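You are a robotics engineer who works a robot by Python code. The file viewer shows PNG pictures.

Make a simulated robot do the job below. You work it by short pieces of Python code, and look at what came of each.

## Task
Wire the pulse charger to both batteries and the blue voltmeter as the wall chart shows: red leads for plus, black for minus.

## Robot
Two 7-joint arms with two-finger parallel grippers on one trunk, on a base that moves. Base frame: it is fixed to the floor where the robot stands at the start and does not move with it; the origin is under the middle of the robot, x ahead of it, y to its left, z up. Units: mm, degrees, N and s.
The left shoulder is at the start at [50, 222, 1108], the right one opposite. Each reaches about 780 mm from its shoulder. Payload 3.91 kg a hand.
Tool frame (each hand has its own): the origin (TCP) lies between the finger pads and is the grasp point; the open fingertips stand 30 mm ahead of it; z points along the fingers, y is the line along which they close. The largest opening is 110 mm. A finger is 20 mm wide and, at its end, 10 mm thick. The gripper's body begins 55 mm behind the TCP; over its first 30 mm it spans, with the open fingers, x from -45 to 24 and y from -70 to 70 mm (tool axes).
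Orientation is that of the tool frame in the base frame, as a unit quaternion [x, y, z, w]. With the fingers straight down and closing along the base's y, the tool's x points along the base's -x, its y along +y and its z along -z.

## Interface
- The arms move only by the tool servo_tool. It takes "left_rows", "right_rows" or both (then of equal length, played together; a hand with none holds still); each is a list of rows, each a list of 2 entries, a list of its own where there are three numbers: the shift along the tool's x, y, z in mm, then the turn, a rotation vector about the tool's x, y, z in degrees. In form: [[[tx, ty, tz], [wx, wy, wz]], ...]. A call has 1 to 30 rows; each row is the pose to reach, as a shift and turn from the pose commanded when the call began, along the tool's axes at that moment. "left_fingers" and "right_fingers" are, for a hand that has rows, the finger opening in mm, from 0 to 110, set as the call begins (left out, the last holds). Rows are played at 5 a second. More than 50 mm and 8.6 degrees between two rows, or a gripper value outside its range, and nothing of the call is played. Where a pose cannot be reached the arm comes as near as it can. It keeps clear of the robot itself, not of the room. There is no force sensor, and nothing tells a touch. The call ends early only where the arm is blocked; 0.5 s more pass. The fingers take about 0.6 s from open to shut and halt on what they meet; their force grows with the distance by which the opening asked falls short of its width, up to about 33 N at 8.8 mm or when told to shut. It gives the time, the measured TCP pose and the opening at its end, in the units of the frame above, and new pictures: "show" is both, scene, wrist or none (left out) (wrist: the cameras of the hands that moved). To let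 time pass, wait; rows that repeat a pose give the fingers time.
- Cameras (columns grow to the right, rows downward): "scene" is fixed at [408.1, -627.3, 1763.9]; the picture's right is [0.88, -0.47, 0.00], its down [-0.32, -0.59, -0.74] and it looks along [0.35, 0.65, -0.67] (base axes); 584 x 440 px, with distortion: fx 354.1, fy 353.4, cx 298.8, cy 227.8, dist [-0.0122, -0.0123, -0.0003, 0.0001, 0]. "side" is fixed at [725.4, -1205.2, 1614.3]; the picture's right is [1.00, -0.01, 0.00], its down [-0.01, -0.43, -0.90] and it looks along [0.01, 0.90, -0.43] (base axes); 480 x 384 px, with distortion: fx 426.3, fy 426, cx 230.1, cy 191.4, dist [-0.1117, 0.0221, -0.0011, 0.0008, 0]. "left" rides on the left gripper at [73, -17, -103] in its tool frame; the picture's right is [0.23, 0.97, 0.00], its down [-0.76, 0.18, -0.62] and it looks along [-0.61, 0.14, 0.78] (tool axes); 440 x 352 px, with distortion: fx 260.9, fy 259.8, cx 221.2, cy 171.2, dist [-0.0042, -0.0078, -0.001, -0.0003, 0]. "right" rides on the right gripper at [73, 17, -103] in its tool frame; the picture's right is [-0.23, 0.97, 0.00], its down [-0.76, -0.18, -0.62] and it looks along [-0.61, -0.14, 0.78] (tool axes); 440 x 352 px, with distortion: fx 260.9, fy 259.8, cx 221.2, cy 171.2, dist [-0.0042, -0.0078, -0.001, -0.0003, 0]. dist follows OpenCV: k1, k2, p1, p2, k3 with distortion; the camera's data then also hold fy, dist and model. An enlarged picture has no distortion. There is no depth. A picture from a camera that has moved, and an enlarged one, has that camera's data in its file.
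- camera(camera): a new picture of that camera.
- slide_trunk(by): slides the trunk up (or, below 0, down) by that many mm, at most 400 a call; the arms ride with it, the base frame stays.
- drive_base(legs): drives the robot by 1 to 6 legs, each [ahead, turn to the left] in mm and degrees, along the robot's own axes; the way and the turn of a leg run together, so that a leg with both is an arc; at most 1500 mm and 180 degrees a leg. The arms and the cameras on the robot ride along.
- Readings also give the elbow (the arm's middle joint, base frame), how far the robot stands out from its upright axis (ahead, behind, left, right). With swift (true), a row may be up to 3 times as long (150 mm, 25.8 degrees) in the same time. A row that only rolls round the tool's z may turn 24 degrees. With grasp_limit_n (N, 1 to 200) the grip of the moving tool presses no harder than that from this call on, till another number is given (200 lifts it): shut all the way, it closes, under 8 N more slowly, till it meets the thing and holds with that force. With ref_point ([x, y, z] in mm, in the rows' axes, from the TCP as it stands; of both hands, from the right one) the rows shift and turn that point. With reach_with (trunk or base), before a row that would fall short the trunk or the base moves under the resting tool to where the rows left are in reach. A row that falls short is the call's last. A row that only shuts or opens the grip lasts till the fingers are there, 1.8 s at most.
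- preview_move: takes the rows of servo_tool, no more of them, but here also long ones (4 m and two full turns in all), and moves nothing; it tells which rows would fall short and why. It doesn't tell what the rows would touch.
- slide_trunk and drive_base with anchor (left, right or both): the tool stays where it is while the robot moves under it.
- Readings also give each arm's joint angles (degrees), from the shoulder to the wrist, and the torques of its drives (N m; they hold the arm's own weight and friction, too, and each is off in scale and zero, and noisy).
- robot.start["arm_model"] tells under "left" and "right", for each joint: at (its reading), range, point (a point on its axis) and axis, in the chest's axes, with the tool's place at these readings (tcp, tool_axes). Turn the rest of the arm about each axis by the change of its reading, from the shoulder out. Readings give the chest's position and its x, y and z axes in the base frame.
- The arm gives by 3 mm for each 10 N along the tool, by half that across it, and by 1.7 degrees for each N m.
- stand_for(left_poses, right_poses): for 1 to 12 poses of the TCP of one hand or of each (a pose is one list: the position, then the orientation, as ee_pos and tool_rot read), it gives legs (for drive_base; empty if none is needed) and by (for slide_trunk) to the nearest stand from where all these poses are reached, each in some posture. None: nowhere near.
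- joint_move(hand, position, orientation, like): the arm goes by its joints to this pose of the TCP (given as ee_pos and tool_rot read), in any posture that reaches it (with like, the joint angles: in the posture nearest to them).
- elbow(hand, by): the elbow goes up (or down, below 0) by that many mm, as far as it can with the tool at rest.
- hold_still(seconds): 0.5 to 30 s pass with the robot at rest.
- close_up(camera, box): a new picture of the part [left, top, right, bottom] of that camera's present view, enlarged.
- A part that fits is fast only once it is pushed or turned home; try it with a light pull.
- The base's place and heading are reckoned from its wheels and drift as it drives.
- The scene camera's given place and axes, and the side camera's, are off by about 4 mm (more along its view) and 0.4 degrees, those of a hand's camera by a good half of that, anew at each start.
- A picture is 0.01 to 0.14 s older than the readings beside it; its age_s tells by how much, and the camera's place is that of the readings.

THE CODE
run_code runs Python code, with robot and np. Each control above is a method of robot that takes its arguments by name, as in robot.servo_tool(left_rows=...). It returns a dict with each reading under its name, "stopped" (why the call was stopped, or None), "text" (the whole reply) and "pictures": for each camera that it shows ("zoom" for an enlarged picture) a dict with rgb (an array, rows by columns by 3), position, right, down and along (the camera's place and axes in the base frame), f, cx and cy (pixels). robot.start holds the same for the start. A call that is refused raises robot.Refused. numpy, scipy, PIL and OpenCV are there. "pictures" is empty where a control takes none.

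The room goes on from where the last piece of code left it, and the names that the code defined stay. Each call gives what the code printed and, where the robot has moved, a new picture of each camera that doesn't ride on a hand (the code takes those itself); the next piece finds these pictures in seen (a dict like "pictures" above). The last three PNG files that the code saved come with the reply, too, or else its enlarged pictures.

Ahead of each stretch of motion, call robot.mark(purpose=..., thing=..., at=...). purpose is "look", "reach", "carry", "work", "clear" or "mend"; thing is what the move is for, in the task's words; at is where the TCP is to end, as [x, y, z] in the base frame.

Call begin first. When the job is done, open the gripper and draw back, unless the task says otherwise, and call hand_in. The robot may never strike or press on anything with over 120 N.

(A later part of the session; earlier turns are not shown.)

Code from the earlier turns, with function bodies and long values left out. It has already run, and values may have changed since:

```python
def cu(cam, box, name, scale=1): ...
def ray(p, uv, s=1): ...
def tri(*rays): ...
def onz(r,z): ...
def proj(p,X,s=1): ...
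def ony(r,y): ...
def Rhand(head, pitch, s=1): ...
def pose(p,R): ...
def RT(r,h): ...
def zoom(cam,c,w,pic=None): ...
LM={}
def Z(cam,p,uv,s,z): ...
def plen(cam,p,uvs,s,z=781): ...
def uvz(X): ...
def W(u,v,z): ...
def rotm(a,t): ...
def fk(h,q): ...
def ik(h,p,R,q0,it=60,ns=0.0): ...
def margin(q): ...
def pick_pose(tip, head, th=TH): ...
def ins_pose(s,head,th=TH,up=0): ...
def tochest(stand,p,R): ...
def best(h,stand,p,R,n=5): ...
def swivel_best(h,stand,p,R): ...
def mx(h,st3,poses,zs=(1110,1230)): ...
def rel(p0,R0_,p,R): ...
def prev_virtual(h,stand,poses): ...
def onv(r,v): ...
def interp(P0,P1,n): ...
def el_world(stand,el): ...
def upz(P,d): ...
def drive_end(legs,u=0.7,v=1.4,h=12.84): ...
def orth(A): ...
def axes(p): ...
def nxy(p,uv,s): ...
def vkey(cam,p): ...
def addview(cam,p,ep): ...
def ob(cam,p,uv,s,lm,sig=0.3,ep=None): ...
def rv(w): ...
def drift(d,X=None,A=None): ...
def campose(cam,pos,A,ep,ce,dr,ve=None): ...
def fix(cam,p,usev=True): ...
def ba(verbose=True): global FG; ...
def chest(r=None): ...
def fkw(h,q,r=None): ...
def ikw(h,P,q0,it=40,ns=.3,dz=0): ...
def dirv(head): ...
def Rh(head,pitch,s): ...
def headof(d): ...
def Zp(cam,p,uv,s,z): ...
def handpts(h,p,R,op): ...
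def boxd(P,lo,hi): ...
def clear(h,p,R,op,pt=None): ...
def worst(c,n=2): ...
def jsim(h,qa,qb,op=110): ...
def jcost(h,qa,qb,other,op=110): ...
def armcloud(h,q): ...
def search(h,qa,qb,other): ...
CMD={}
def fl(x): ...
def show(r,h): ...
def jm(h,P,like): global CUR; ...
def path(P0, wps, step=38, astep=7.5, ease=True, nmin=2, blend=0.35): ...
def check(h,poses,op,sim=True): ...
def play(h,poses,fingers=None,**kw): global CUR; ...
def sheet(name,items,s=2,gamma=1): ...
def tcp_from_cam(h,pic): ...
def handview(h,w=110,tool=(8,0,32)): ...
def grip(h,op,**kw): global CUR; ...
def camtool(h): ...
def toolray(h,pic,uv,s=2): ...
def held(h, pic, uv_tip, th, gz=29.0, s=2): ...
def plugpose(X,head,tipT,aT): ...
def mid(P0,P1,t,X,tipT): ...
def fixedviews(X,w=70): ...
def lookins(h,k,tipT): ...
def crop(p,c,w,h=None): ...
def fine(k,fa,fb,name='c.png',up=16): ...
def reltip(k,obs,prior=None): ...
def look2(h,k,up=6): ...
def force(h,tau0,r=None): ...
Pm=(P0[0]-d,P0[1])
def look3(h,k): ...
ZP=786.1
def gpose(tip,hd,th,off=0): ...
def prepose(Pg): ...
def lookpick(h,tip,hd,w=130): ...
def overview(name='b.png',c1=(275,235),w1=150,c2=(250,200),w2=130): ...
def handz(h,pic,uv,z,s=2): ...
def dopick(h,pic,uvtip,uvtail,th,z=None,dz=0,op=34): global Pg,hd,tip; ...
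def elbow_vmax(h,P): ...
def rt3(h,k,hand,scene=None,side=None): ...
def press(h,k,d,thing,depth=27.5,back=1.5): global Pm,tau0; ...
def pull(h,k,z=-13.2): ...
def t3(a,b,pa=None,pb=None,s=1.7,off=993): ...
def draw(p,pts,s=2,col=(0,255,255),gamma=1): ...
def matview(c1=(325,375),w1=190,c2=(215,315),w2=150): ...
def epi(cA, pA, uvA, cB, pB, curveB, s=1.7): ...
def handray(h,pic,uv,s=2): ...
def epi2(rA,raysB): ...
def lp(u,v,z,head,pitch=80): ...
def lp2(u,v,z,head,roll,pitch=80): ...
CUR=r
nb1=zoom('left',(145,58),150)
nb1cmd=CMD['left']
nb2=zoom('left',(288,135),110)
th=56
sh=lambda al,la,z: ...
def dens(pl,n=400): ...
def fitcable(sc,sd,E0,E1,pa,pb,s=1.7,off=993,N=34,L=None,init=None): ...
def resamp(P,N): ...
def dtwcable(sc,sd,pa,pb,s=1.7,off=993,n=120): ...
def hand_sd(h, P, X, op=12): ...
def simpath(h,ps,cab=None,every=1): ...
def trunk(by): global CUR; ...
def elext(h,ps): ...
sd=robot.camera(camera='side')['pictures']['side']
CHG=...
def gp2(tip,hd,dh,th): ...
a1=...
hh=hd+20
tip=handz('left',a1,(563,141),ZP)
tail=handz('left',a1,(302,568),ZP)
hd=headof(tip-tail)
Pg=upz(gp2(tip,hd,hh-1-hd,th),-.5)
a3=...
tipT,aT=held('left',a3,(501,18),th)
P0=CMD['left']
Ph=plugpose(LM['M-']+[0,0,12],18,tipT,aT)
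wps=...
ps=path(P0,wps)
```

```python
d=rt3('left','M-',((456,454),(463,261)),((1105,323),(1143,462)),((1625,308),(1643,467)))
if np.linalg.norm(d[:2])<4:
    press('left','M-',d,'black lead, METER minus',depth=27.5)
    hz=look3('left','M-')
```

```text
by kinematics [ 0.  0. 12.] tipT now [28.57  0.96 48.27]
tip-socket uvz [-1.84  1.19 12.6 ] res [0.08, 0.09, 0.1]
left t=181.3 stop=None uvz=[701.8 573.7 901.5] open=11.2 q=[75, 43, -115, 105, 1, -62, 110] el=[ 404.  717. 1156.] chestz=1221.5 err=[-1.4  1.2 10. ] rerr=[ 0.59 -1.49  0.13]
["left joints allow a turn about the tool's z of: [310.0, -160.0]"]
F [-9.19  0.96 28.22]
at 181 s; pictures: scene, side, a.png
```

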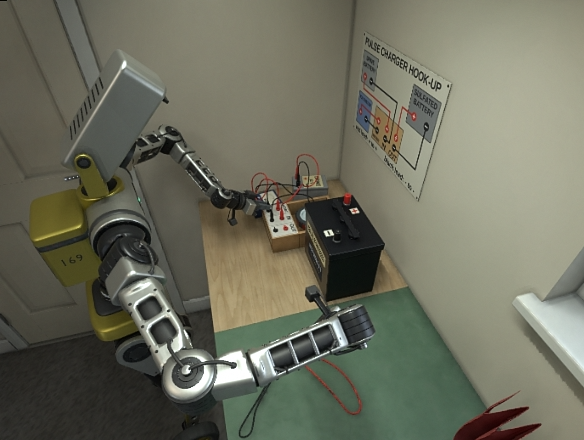

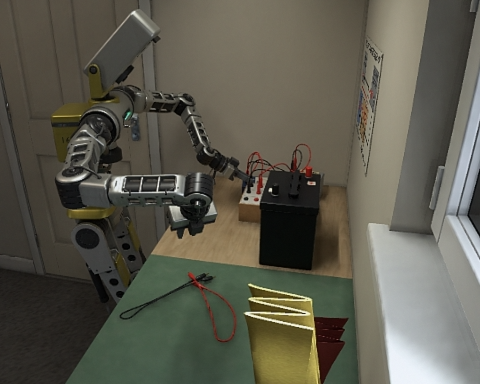

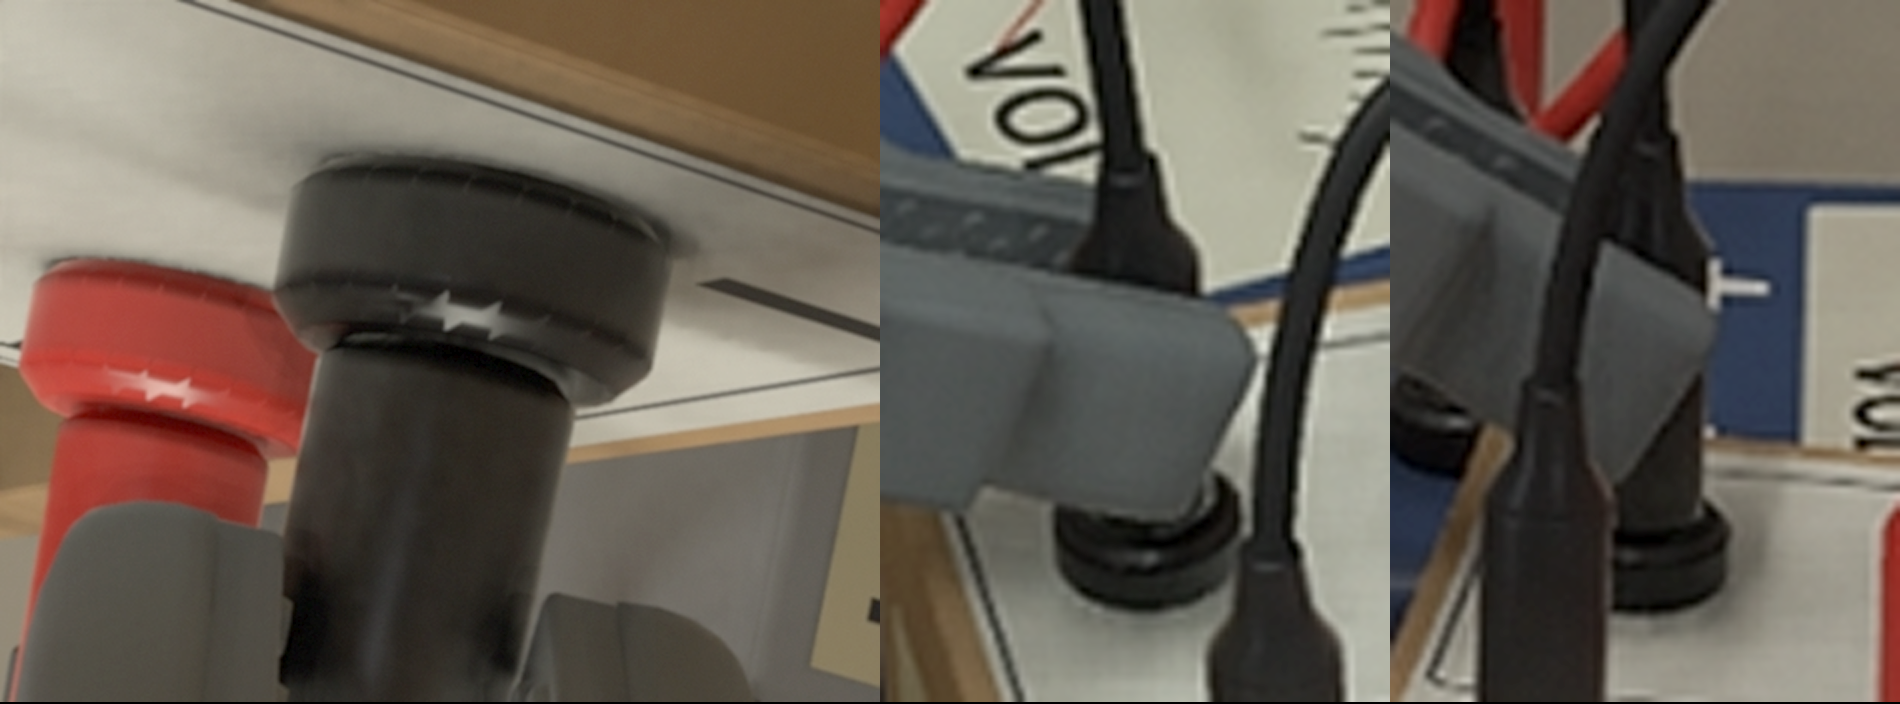

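```python
hz=pull('left','M-',-13.4)
o1,o2=overview('b.png',(300,385),170,(185,295),150)
```

```text
left t=182.1 stop=None uvz=[703.  573.9 903.1] open=11.2 q=[77, 43, -116, 106, 4, -62, 109] el=[ 404.  720. 1158.] chestz=1221.0 err=[-1.6  0.9 -2.5] rerr=[ 0.03  0.   -0.08]
["left joints allow a turn about the tool's z of: [300.0, -160.0]"]
F [ 4.56  0.14 -5.65]
at 182 s; pictures: scene, side, a.png, b.png
```

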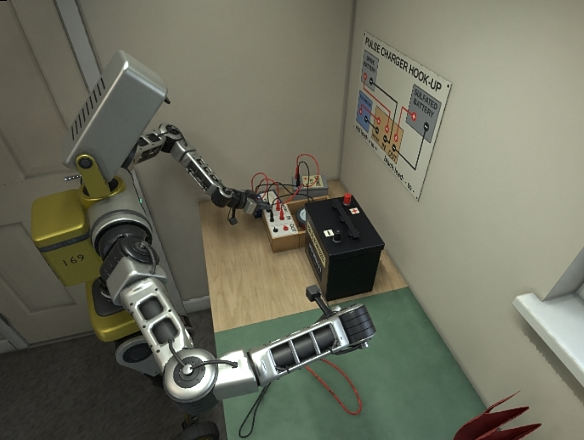

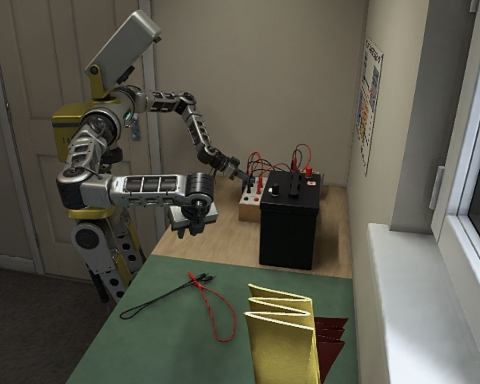

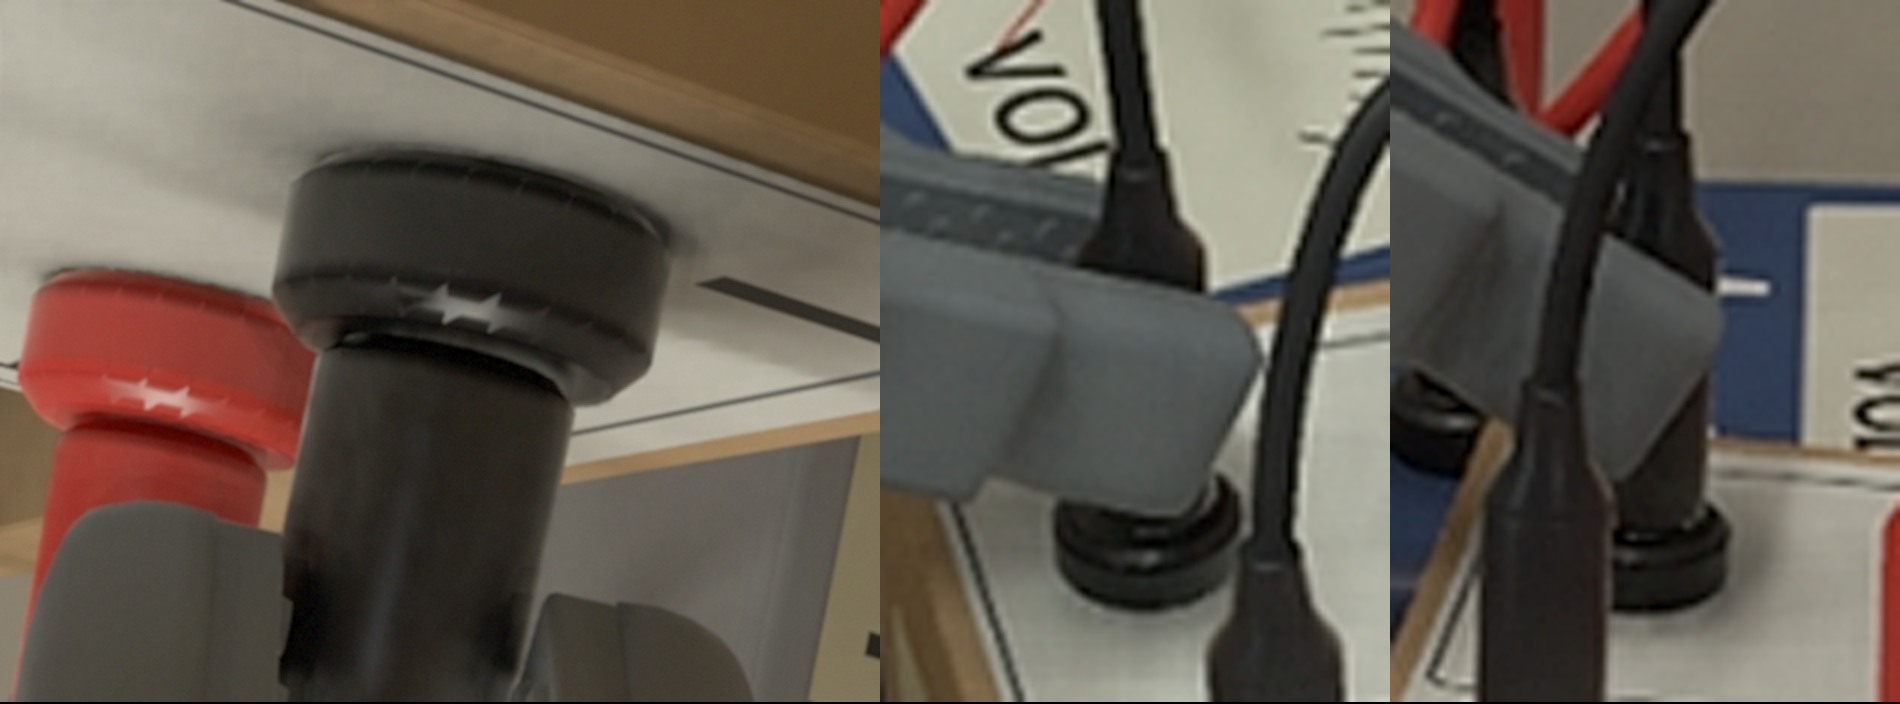

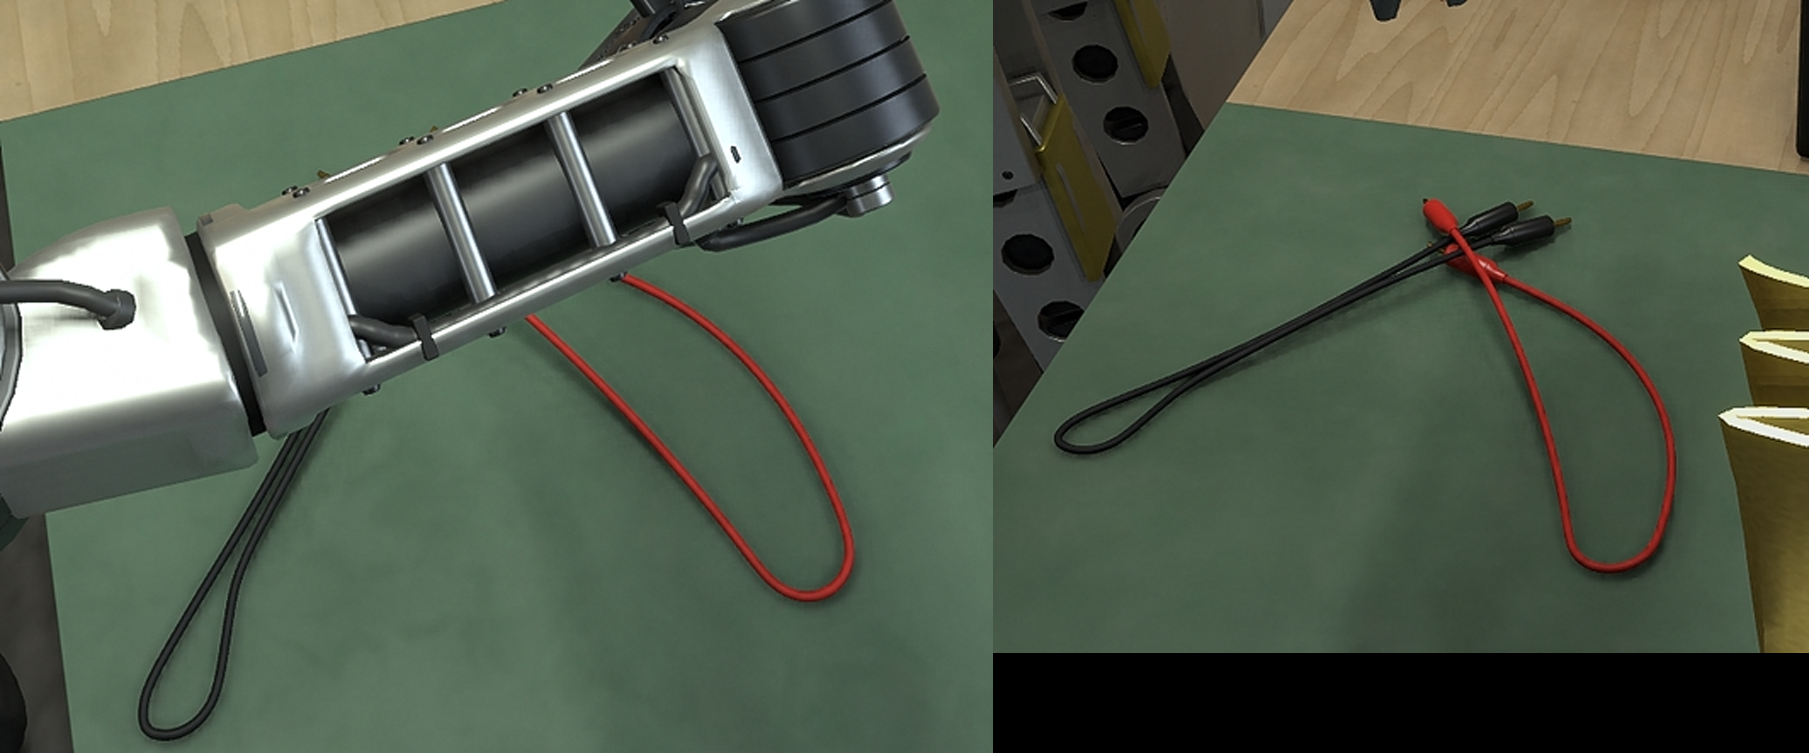

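```python
Rr=robot.camera(camera='right')['pictures']['right']
zr=zoom('right',proj(fix('right',Rr),W(650,5,792)),150); zs=zoom('side',proj(fix('side',sd),W(660,5,792)),48)
sheet('a.png',[('right',zr,[]),('side',zs,[])],s=2,gamma=.75)
sheet('b.png',[('left',nb1,[]),('left',nb2,[])],s=2,gamma=.75)
```

```text
at 182 s; pictures: a.png, b.png
```

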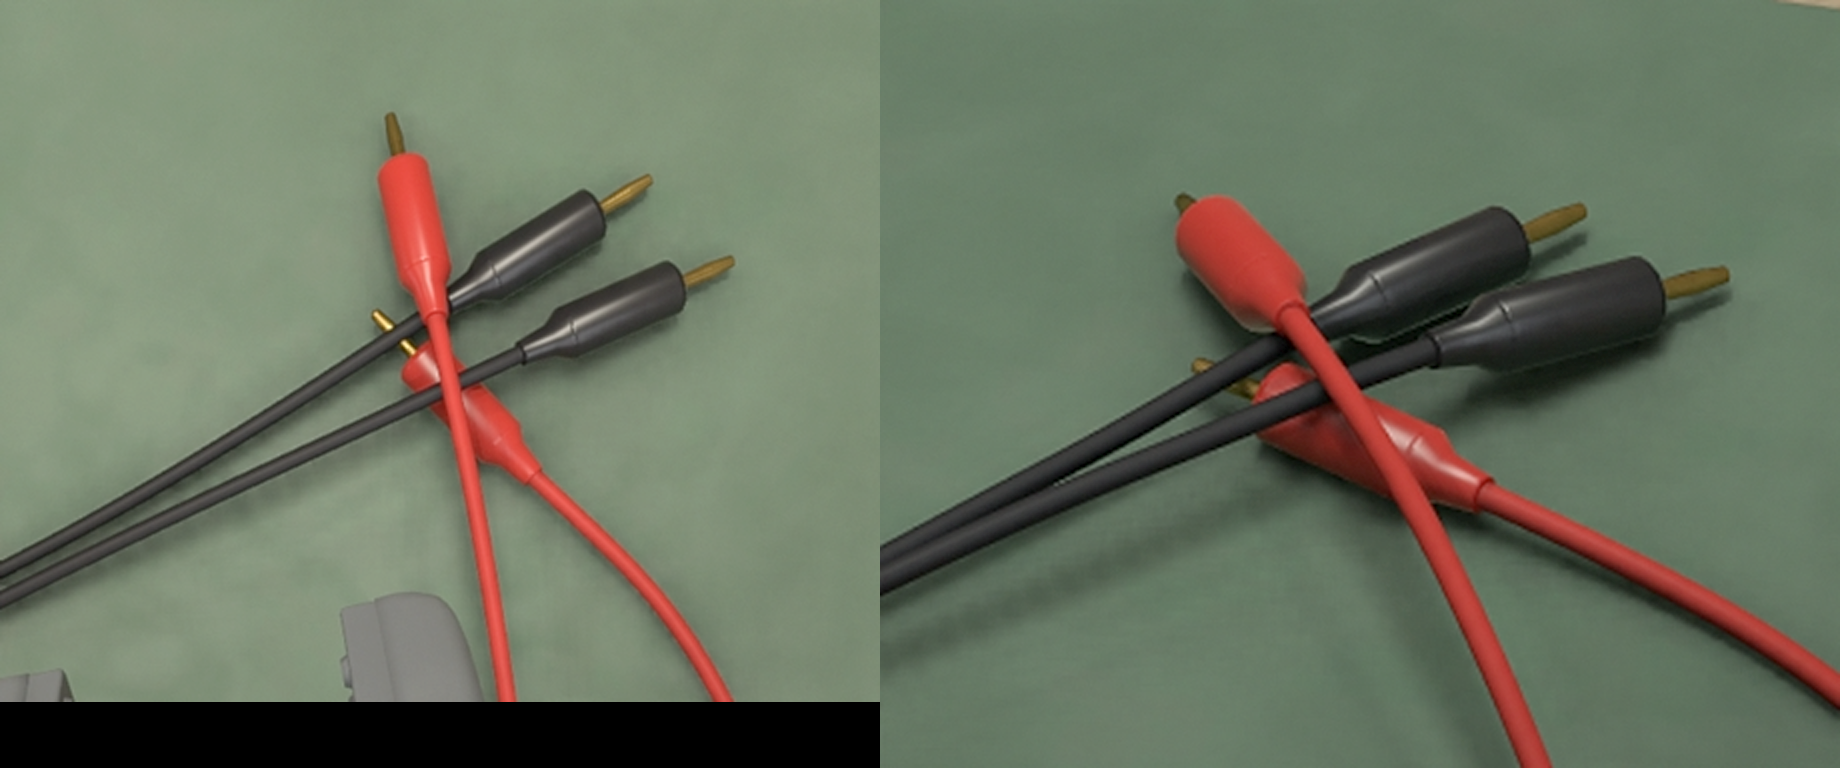

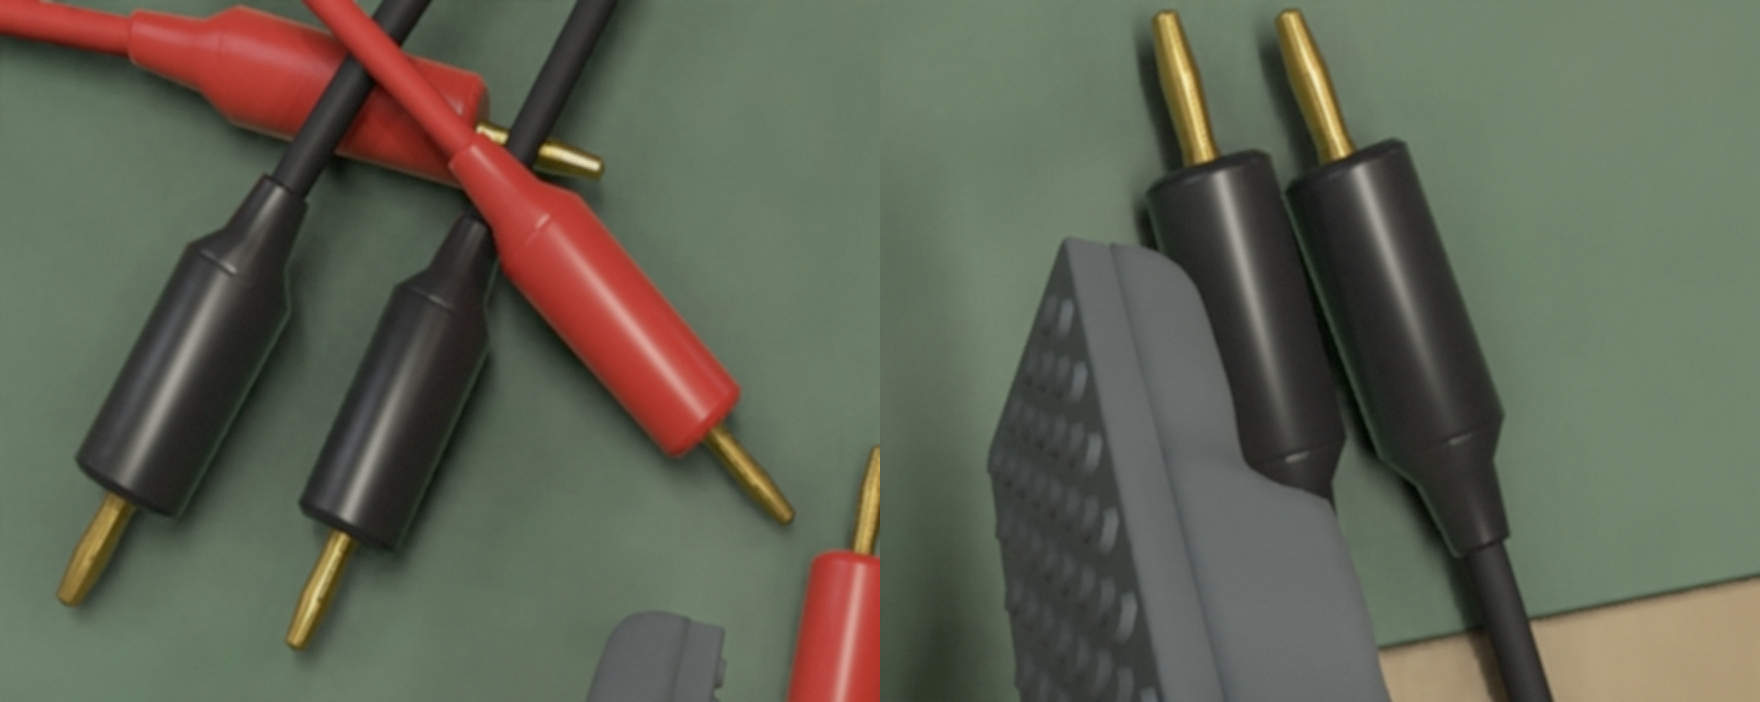

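```python
def mtri(rays):
    A_=np.zeros((3,3));b_=np.zeros(3)
    for o,d_ in rays:
        d_=d_/np.linalg.norm(d_); M_=np.eye(3)-np.outer(d_,d_); A_+=M_; b_+=M_@o
    X=np.linalg.solve(A_,b_); return X,[round(float(np.linalg.norm(np.cross(X-o,d_/np.linalg.norm(d_)))),1) for o,d_ in rays]
def nbray(uv):
    o,d_=toolray('left',nb1,uv,2); p_,R_=nb1cmd; return p_+R_@o,R_@d_
obsP={'R2a':((391,114),(1183,197),(789,517)),'R2at':((436,317),(1293,312),(464,158)),'K3a':((651,179),(1585,211),(295,643)),'K3at':((450,298),(1320,318),(480,222)),'K3b':((733,261),(1728,274),(67,598)),'K3bt':((521,353),(1436,351),(290,186)),'R2b':((376,314),(1196,366),(600,167)),'R2bt':((535,476),(1484,495),(133,31))}
PP={}
for k_,(r_,s_,l_) in obsP.items():
    rs=[handray('right',zr,r_),ray(fix('side',zs),(s_[0]-880,s_[1]),2),nbray(l_)]
    X,e=mtri(rs); X2,e2=mtri(rs[:2]); X3,e3=mtri(rs[1:]); PP[k_]=X; print(k_,uvz(X).round(1),e,'| r+s',uvz(X2).round(1),'| s+l',uvz(X3).round(1))
for k_ in('R2a','K3a','K3b','R2b'):
    d_=PP[k_]-PP[k_+'t']; print(k_,round(np.linalg.norm(d_),1),'hd',round(headof(d_),1),'pitch down',round(np.degrees(np.arcsin(-d_[2]/np.linalg.norm(d_))),1))
```

```text
R2a [615.4  54.9 783.9] [0.4, 0.8, 0.5] | r+s [615.3  54.5 784.4] | s+l [615.2  55.  784. ]
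R2at [648.1  11.2 798.2] [0.8, 1.2, 1.2] | r+s [648.    9.6 800.2] | s+l [648.   11.9 798.5]
K3a [681.   62.9 786. ] [0.5, 0.5, 0.3] | r+s [681.1  62.1 786.9] | s+l [680.7  63.1 786.1]
K3at [649.   17.3 793.3] [0.2, 0.4, 0.3] | r+s [649.2  17.1 793.6] | s+l [649.   17.5 793.4]
K3b [707.4  53.3 784.8] [0.7, 0.5, 0.3] | r+s [707.5  52.2 786. ] | s+l [707.1  53.6 784.9]
K3bt [670.2  11.5 794.8] [0.3, 0.2, 0.2] | r+s [670.4  11.1 795.3] | s+l [670.1  11.7 794.8]
R2b [632.3   8.9 787.2] [0.5, 1.0, 0.6] | r+s [632.3   8.4 788. ] | s+l [632.1   9.1 787.3]
R2bt [685.5 -12.3 787.9] [0.3, 0.9, 0.7] | r+s [685.2 -12.6 788.2] | s+l [685.3 -12.2 787.9]
R2a 56.4 hd 126.8 pitch down 14.7
K3a 56.2 hd 55.0 pitch down 7.5
K3b 56.8 hd 48.4 pitch down 10.1
R2b 57.2 hd 158.3 pitch down 0.6
at 182 s; pictures: none, as the robot has not moved
```

```python
def gpose3(tip,ax,th,g=30.5,gz=29.):
    ax=ax/np.linalg.norm(ax); pd=np.degrees(np.arcsin(-ax[2])); R=Rh(headof(ax),th+pd,1); return tip-ax*g-R[:,2]*gz,R
def play2(pl,pr,fl_=None,fr_=None):
    global CUR
    n_=max(len(pl),len(pr)); pl=pl+[pl[-1]]*(n_-len(pl)); pr=pr+[pr[-1]]*(n_-len(pr)); assert n_<=30
    kw={'left_rows':[rel(*CMD['left'],*P) for P in pl],'right_rows':[rel(*CMD['right'],*P) for P in pr]}
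    if fl_ is not None: kw['left_fingers']=fl_
    if fr_ is not None: kw['right_fingers']=fr_
    r=robot.servo_tool(**kw); CUR=r
    for h,p_ in (('left',pl),('right',pr)): CMD[h]=(p_[-1][0].copy(),p_[-1][1].copy()); show(r,h)
    if r['stopped'] or 'short' in r['text']: print('!!! STOP'); return False
    return True
tip=PP['R2a']; ax=PP['R2a']-PP['R2at']-[0,0,.7]; ax/=np.linalg.norm(ax); hd=headof(ax)
Pg=gpose3(tip,ax,th,28.); Ppre=(Pg[0]-Pg[1][:,2]*15+[0,0,35],Pg[1])
K3pts=np.array([PP['K3at']+(PP['K3a']-PP['K3at'])*t for t in np.linspace(.22,.74,8)])
print(hand_sd('right',Pg,K3pts,22))
psr=path(CMD['right'],[upz(Ppre,30),Ppre]); simpath('right',psr,None,3); check('right',psr,22)
tipT_=np.array([23.2,0,44.7])
for hh in (40,50,60):
    P=plugpose(LM['O+']+[0,0,-15],hh,tipT_,aT); print(hh,hand_sd('right',P,CHG),worst(clear('right',P[0],P[1],12),3))
Ph=plugpose(LM['O+']+[0,0,12],50,tipT_,aT)
wps=[upz(Pg,50),mid(Pg,Ph,.35,W(640,130,885),tipT_),mid(Pg,Ph,.8,W(690,300,895),tipT_),plugpose(W(745,430,892),50,tipT_,aT),Ph]
ps=psr+[Pg]+path(Pg,wps); simpath('right',ps,CHG,2)
```

```text
{'fing': 6, 'body': 77, 'mot': 84, 'cam': 143, 'brk': 145, 'wr': 122}
0 [44, 85, -44, 85, 117, -102, 70] 0.0 tip [647, -61, 1015] el [449, -227, 1202] 86  [('bat', 226), ('table', 230)]
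3 [37, 83, -50, 102, 107, -82, 81] 0.0 tip [628, 6, 927] el [451, -225, 1189] 175  [('table', 148), ('bat', 166)]
6 [33, 74, -56, 107, 90, -72, 93] 0.0 tip [614, 56, 842] el [470, -208, 1146] 229  [('table', 68), ('bat', 143)]
7 [33, 73, -57, 106, 89, -71, 92] 0.0 tip [614, 56, 831] el [471, -206, 1141] 227  [('table', 57), ('bat', 143)]
n 8 clear [('table', 57), ('bat', 143), ('S-', 192), ('back', 334)] margin 12 e 0.0 q [33.0, 73.0, -57.0, 106.0, 89.0, -71.0, 92.0] | every row is in reach
40 {'fing': 6, 'body': 48, 'mot': 53, 'cam': 78, 'brk': 100, 'wr': 82} [('chg', 3), ('bat', 52), ('table', 94)]
50 {'fing': 6, 'body': 49, 'mot': 55, 'cam': 81, 'brk': 102, 'wr': 85} [('chg', 3), ('bat', 37), ('table', 94)]
60 {'fing': 6, 'body': 51, 'mot': 57, 'cam': 85, 'brk': 107, 'wr': 89} [('chg', 3), ('bat', 22), ('table', 94)]
0 [44, 85, -44, 85, 117, -102, 70] 0.0 tip [647, -61, 1015] el [449, -227, 1202] 86 [('fing', 519), ('body', 545)] [('bat', 226), ('table', 230)]
2 [39, 85, -48, 97, 112, -87, 77] 0.0 tip [634, -16, 956] el [447, -228, 1198] 147 [('fing', 461), ('body', 475)] [('table', 175), ('bat', 181)]
4 [36, 81, -52, 106, 101, -78, 86] 0.0 tip [622, 28, 898] el [457, -221, 1176] 202 [('body', 406), ('fing', 408)] [('table', 121), ('bat', 154)]
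6 [33, 74, -56, 107, 90, -72, 93] 0.0 tip [614, 56, 842] el [470, -208, 1146] 229 [('cam', 357), ('body', 361)] [('table', 68), ('bat', 143)]
8 [30, 68, -60, 100, 85, -66, 90] 0.0 tip [612, 60, 782] el [475, -195, 1117] 221 [('cam', 335), ('body', 349)] [('table', 8), ('bat', 144)]
10 [33, 73, -57, 109, 85, -70, 93] 0.0 tip [613, 68, 835] el [472, -205, 1141] 242 [('body', 345), ('cam', 346)] [('table', 62), ('bat', 136)]
12 [36, 72, -57, 117, 76, -70, 92] 0.0 tip [621, 93, 854] el [478, -203, 1141] 275 [('body', 319), ('fing', 335)] [('table', 84), ('bat', 120)]
14 [39, 70, -58, 124, 67, -70, 90] 0.0 tip [630, 118, 871] el [486, -197, 1136] 300 [('body', 301), ('fing', 306)] [('table', 105), ('bat', 124)]
16 [41, 65, -59, 128, 57, -71, 87] 0.0 tip [641, 152, 881] el [500, -182, 1122] 320 [('fing', 270), ('body', 279)] [('table', 117), ('bat', 133)]
18 [42, 58, -63, 128, 45, -71, 82] 0.0 tip [655, 196, 882] el [519, -156, 1099] 335 [('fing', 224), ('body', 248)] [('table', 120), ('bat', 136)]
20 [44, 51, -67, 127, 35, -69, 76] 0.0 tip [670, 242, 884] el [535, -128, 1081] 343 [('fing', 179), ('body', 220)] [('bat', 123), ('table', 125)]
22 [45, 44, -71, 123, 25, -65, 68] 0.0 tip [685, 290, 887] el [549, -99, 1067] 346 [('fing', 134), ('body', 194)] [('bat', 110), ('chg', 130)]
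24 [49, 34, -74, 113, 19, -58, 60] 0.0 tip [713, 357, 887] el [568, -50, 1055] 346 [('fing', 77), ('body', 150)] [('chg', 70), ('bat', 86)]
26 [52, 24, -78, 98, 16, -48, 51] 0.0 tip [746, 427, 883] el [583, 6, 1052] 343 [('fing', 45), ('body', 98)] [('chg', 38), ('bat', 57)]
28 [54, 18, -78, 87, 17, -43, 49] 0.0 tip [767, 458, 875] el [588, 38, 1053] 339 [('fing', 31), ('body', 75)] [('chg', 30), ('bat', 37)]
at 182 s; pictures: scene, side
```

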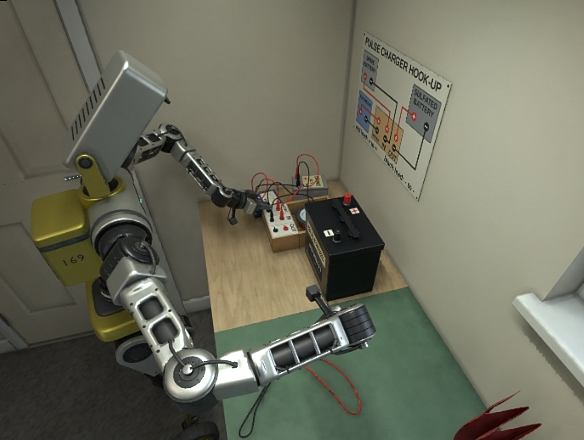

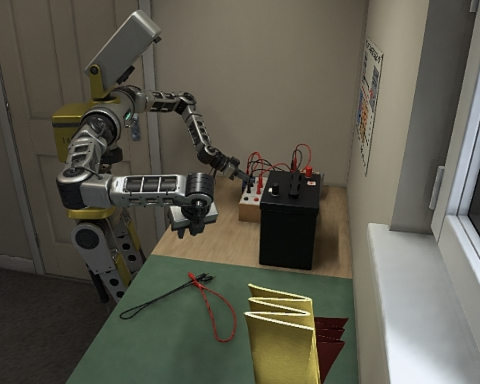

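```python
P0=(Pm[0]+[0,0,-16],Pm[1])
P1=(P0[0]-P0[1][:,2]*55,P0[1]); P2=(W(590,545,965),Rh(15,42,-1))
psl=path(P0,[P1,P2]); print(elext('left',psl))
robot.mark(purpose='clear',thing='black lead, METER minus',at=fl(P2[0]))
play('left',[P0,P0],30)
if check('left',psl,30): play('left',psl)
robot.mark(purpose='reach',thing='red lead for OUT plus',at=fl(Pg[0]))
play('right',psr,21)
a1=lookpick('right',tip,hd)
o1,o2=overview('b.png',(265,205),90,(250,180),80)
```

```text
[785, 792, 798, 804, 808, 809]
left t=182.8 stop=None uvz=[704.  571.6 903.6] open=30.5 q=[77, 43, -116, 106, 4, -62, 109] el=[ 402.  722. 1163.] chestz=1221.4 err=[-0.7 -1.4  0.6] rerr=[-0.05  0.09 -0.23]
["left joints allow a turn about the tool's z of: [300.0, -160.0]"]
n 6 clear [('wall', 16), ('chg', 17), ('volt', 64), ('table', 108)] margin 7 e 0.0 q [72.0, 59.0, -103.0, 136.0, 13.0, -76.0, 94.0] | every row is in reach
left t=184.4 stop=None uvz=[589.6 545.1 965.4] open=30.5 q=[85, 57, -117, 136, 14, -75, 102] el=[ 348.  758. 1193.] chestz=1218.2 err=[-0.4  0.1  0.4] rerr=[ 0.22 -0.26  0.04]
["left joints allow a turn about the tool's z of: [290.0, -170.0]"]
right t=186.5 stop=None uvz=[638.6  21.5 867.5] open=20.6 q=[30, 73, -54, 106, 89, -72, 92] el=[ 470. -206. 1135.] chestz=1218.2 err=[-1.4 -0.6 -0.5] rerr=[0.3  0.18 0.08]
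["right joints allow a turn about the tool's z of: [80.0, -260.0]"]
at 186 s; pictures: scene, side, a.png, b.png
```

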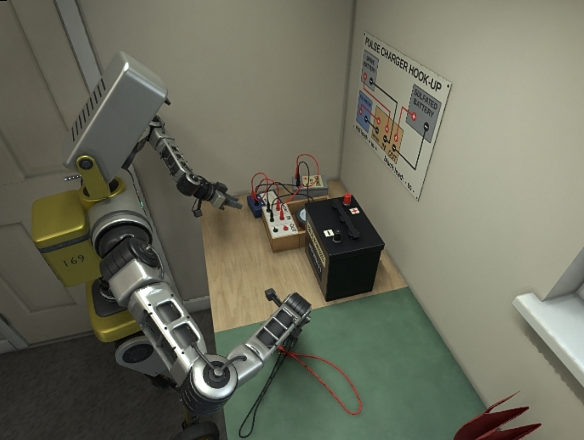

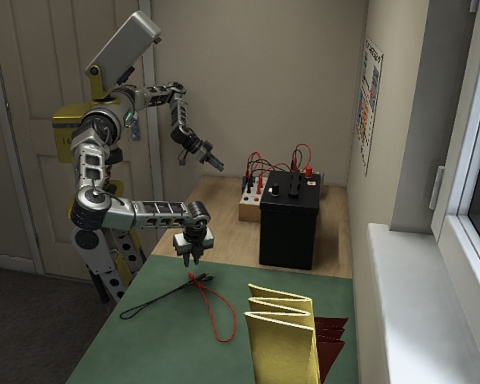

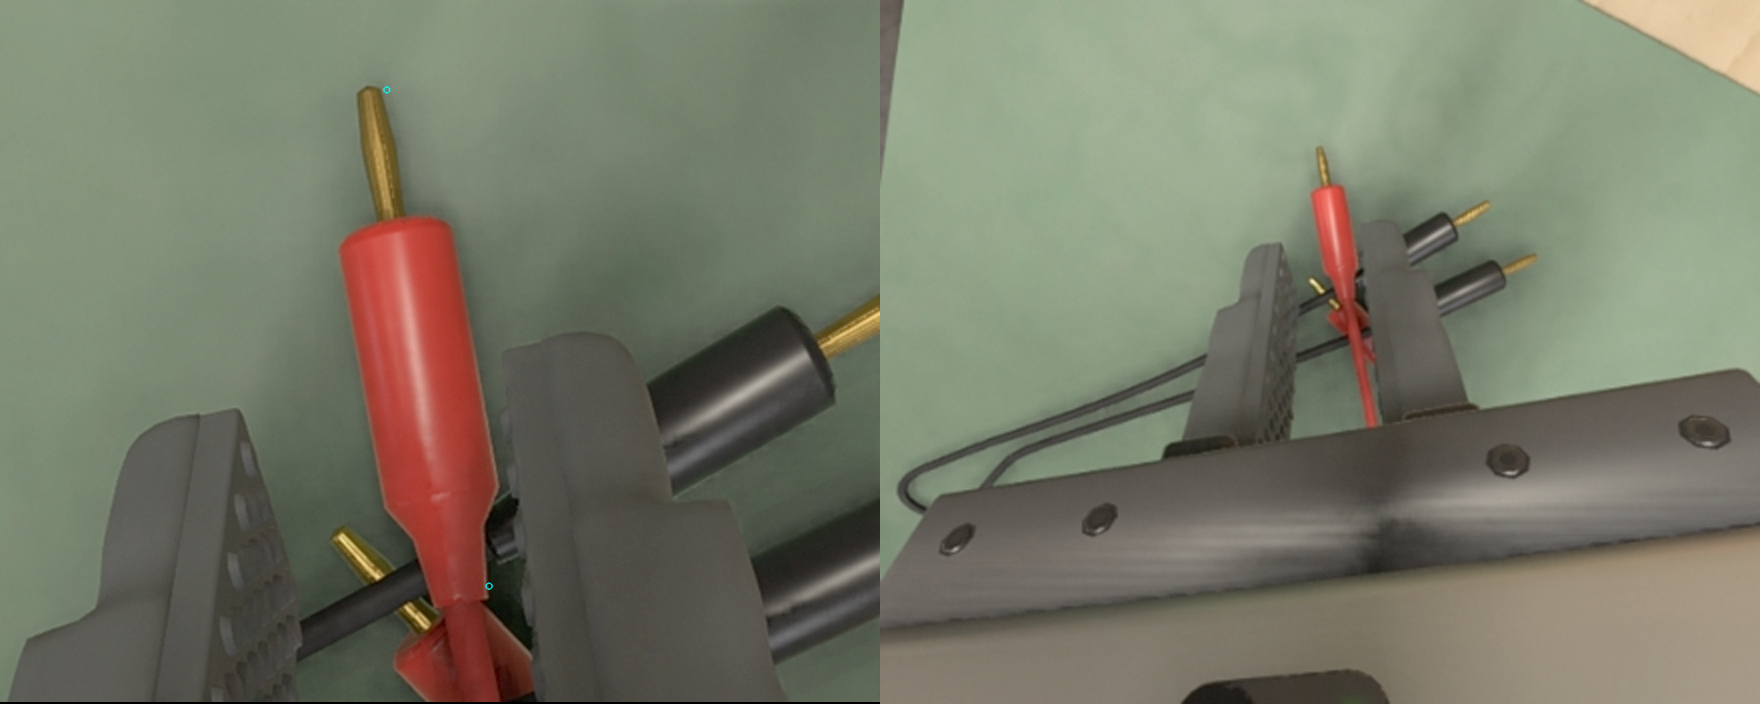

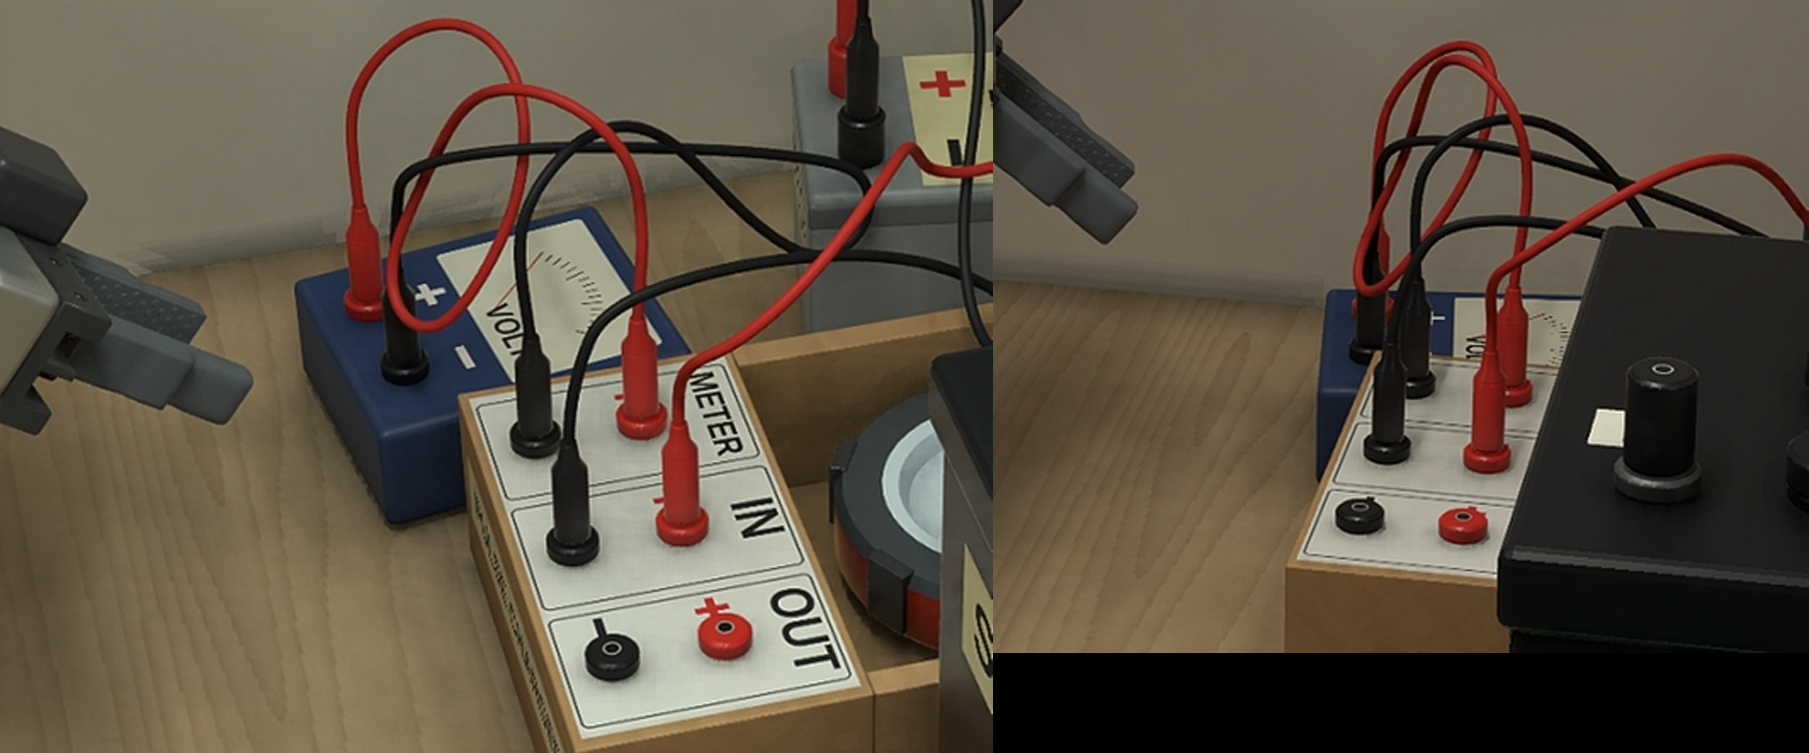

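```python
tip=handz('right',a1,(368,90),783.9); tail=handz('right',a1,(463,598),798.7); ax=tip-tail; print(uvz(tip),headof(ax),np.linalg.norm(ax))
Pg=upz(gpose3(tip,ax,th,28.),-.5)
ps=path(CMD['right'],[upz(Pg,14),Pg],step=18)
if check('right',ps,21) and play('right',ps):
    z=handview('right',120); z1=zoom('side',proj(fix('side',sd),W(645,25,795)),48); sheet('a.png',[('right',z,[]),('side',z1,[])],gamma=.7)
```

```text
[615.47  55.64 783.9 ] 126.58821899414947 56.461295866307026
n 5 clear [('table', 7), ('bat', 143), ('S-', 192), ('chg', 346)] margin 38 e 0.0 q [28.0, 68.0, -57.0, 100.0, 85.0, -67.0, 90.0] | every row is in reach
right t=188.0 stop=None uvz=[636.8  26.3 818.2] open=20.6 q=[27, 68, -56, 100, 85, -68, 90] el=[ 470. -194. 1109.] chestz=1218.2 err=[-0.4 -0.2  0. ] rerr=[0.26 0.03 0.24]
["right joints allow a turn about the tool's z of: [80.0, -260.0]"]
at 188 s; pictures: scene, side, a.png
```

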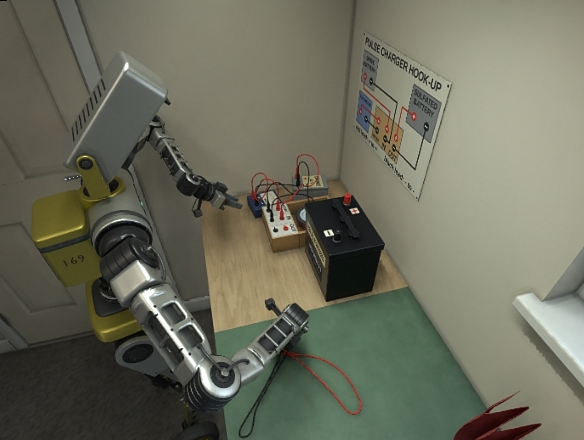

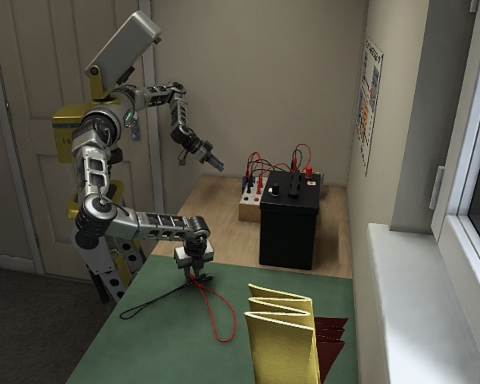

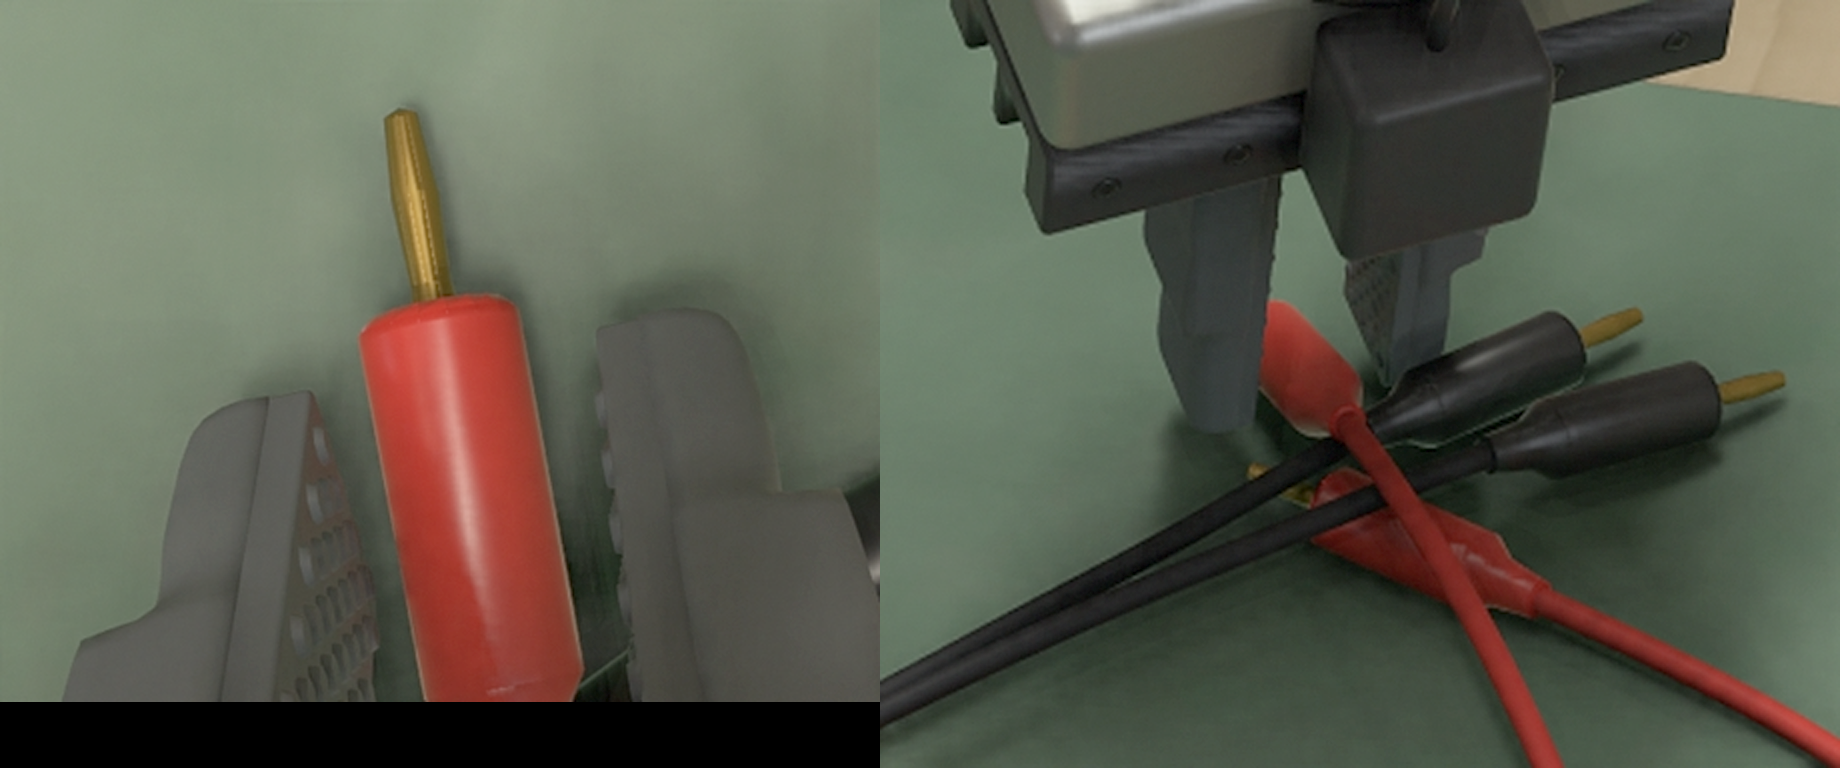

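```python
grip('right',0); a3=handview('right',120); z1=zoom('side',proj(fix('side',sd),W(645,25,795)),48); sheet('c.png',[('right',a3,[]),('side',z1,[])],gamma=.7)
```

```text
right t=188.5 stop=None uvz=[636.7  25.9 818.1] open=11.5 q=[27, 68, -56, 100, 85, -67, 90] el=[ 471. -196. 1112.] chestz=1218.2 err=[-0.5 -0.5 -0.1] rerr=[ 0.08  0.02 -0.17]
["right joints allow a turn about the tool's z of: [80.0, -260.0]"]
at 189 s; pictures: scene, side, c.png
```

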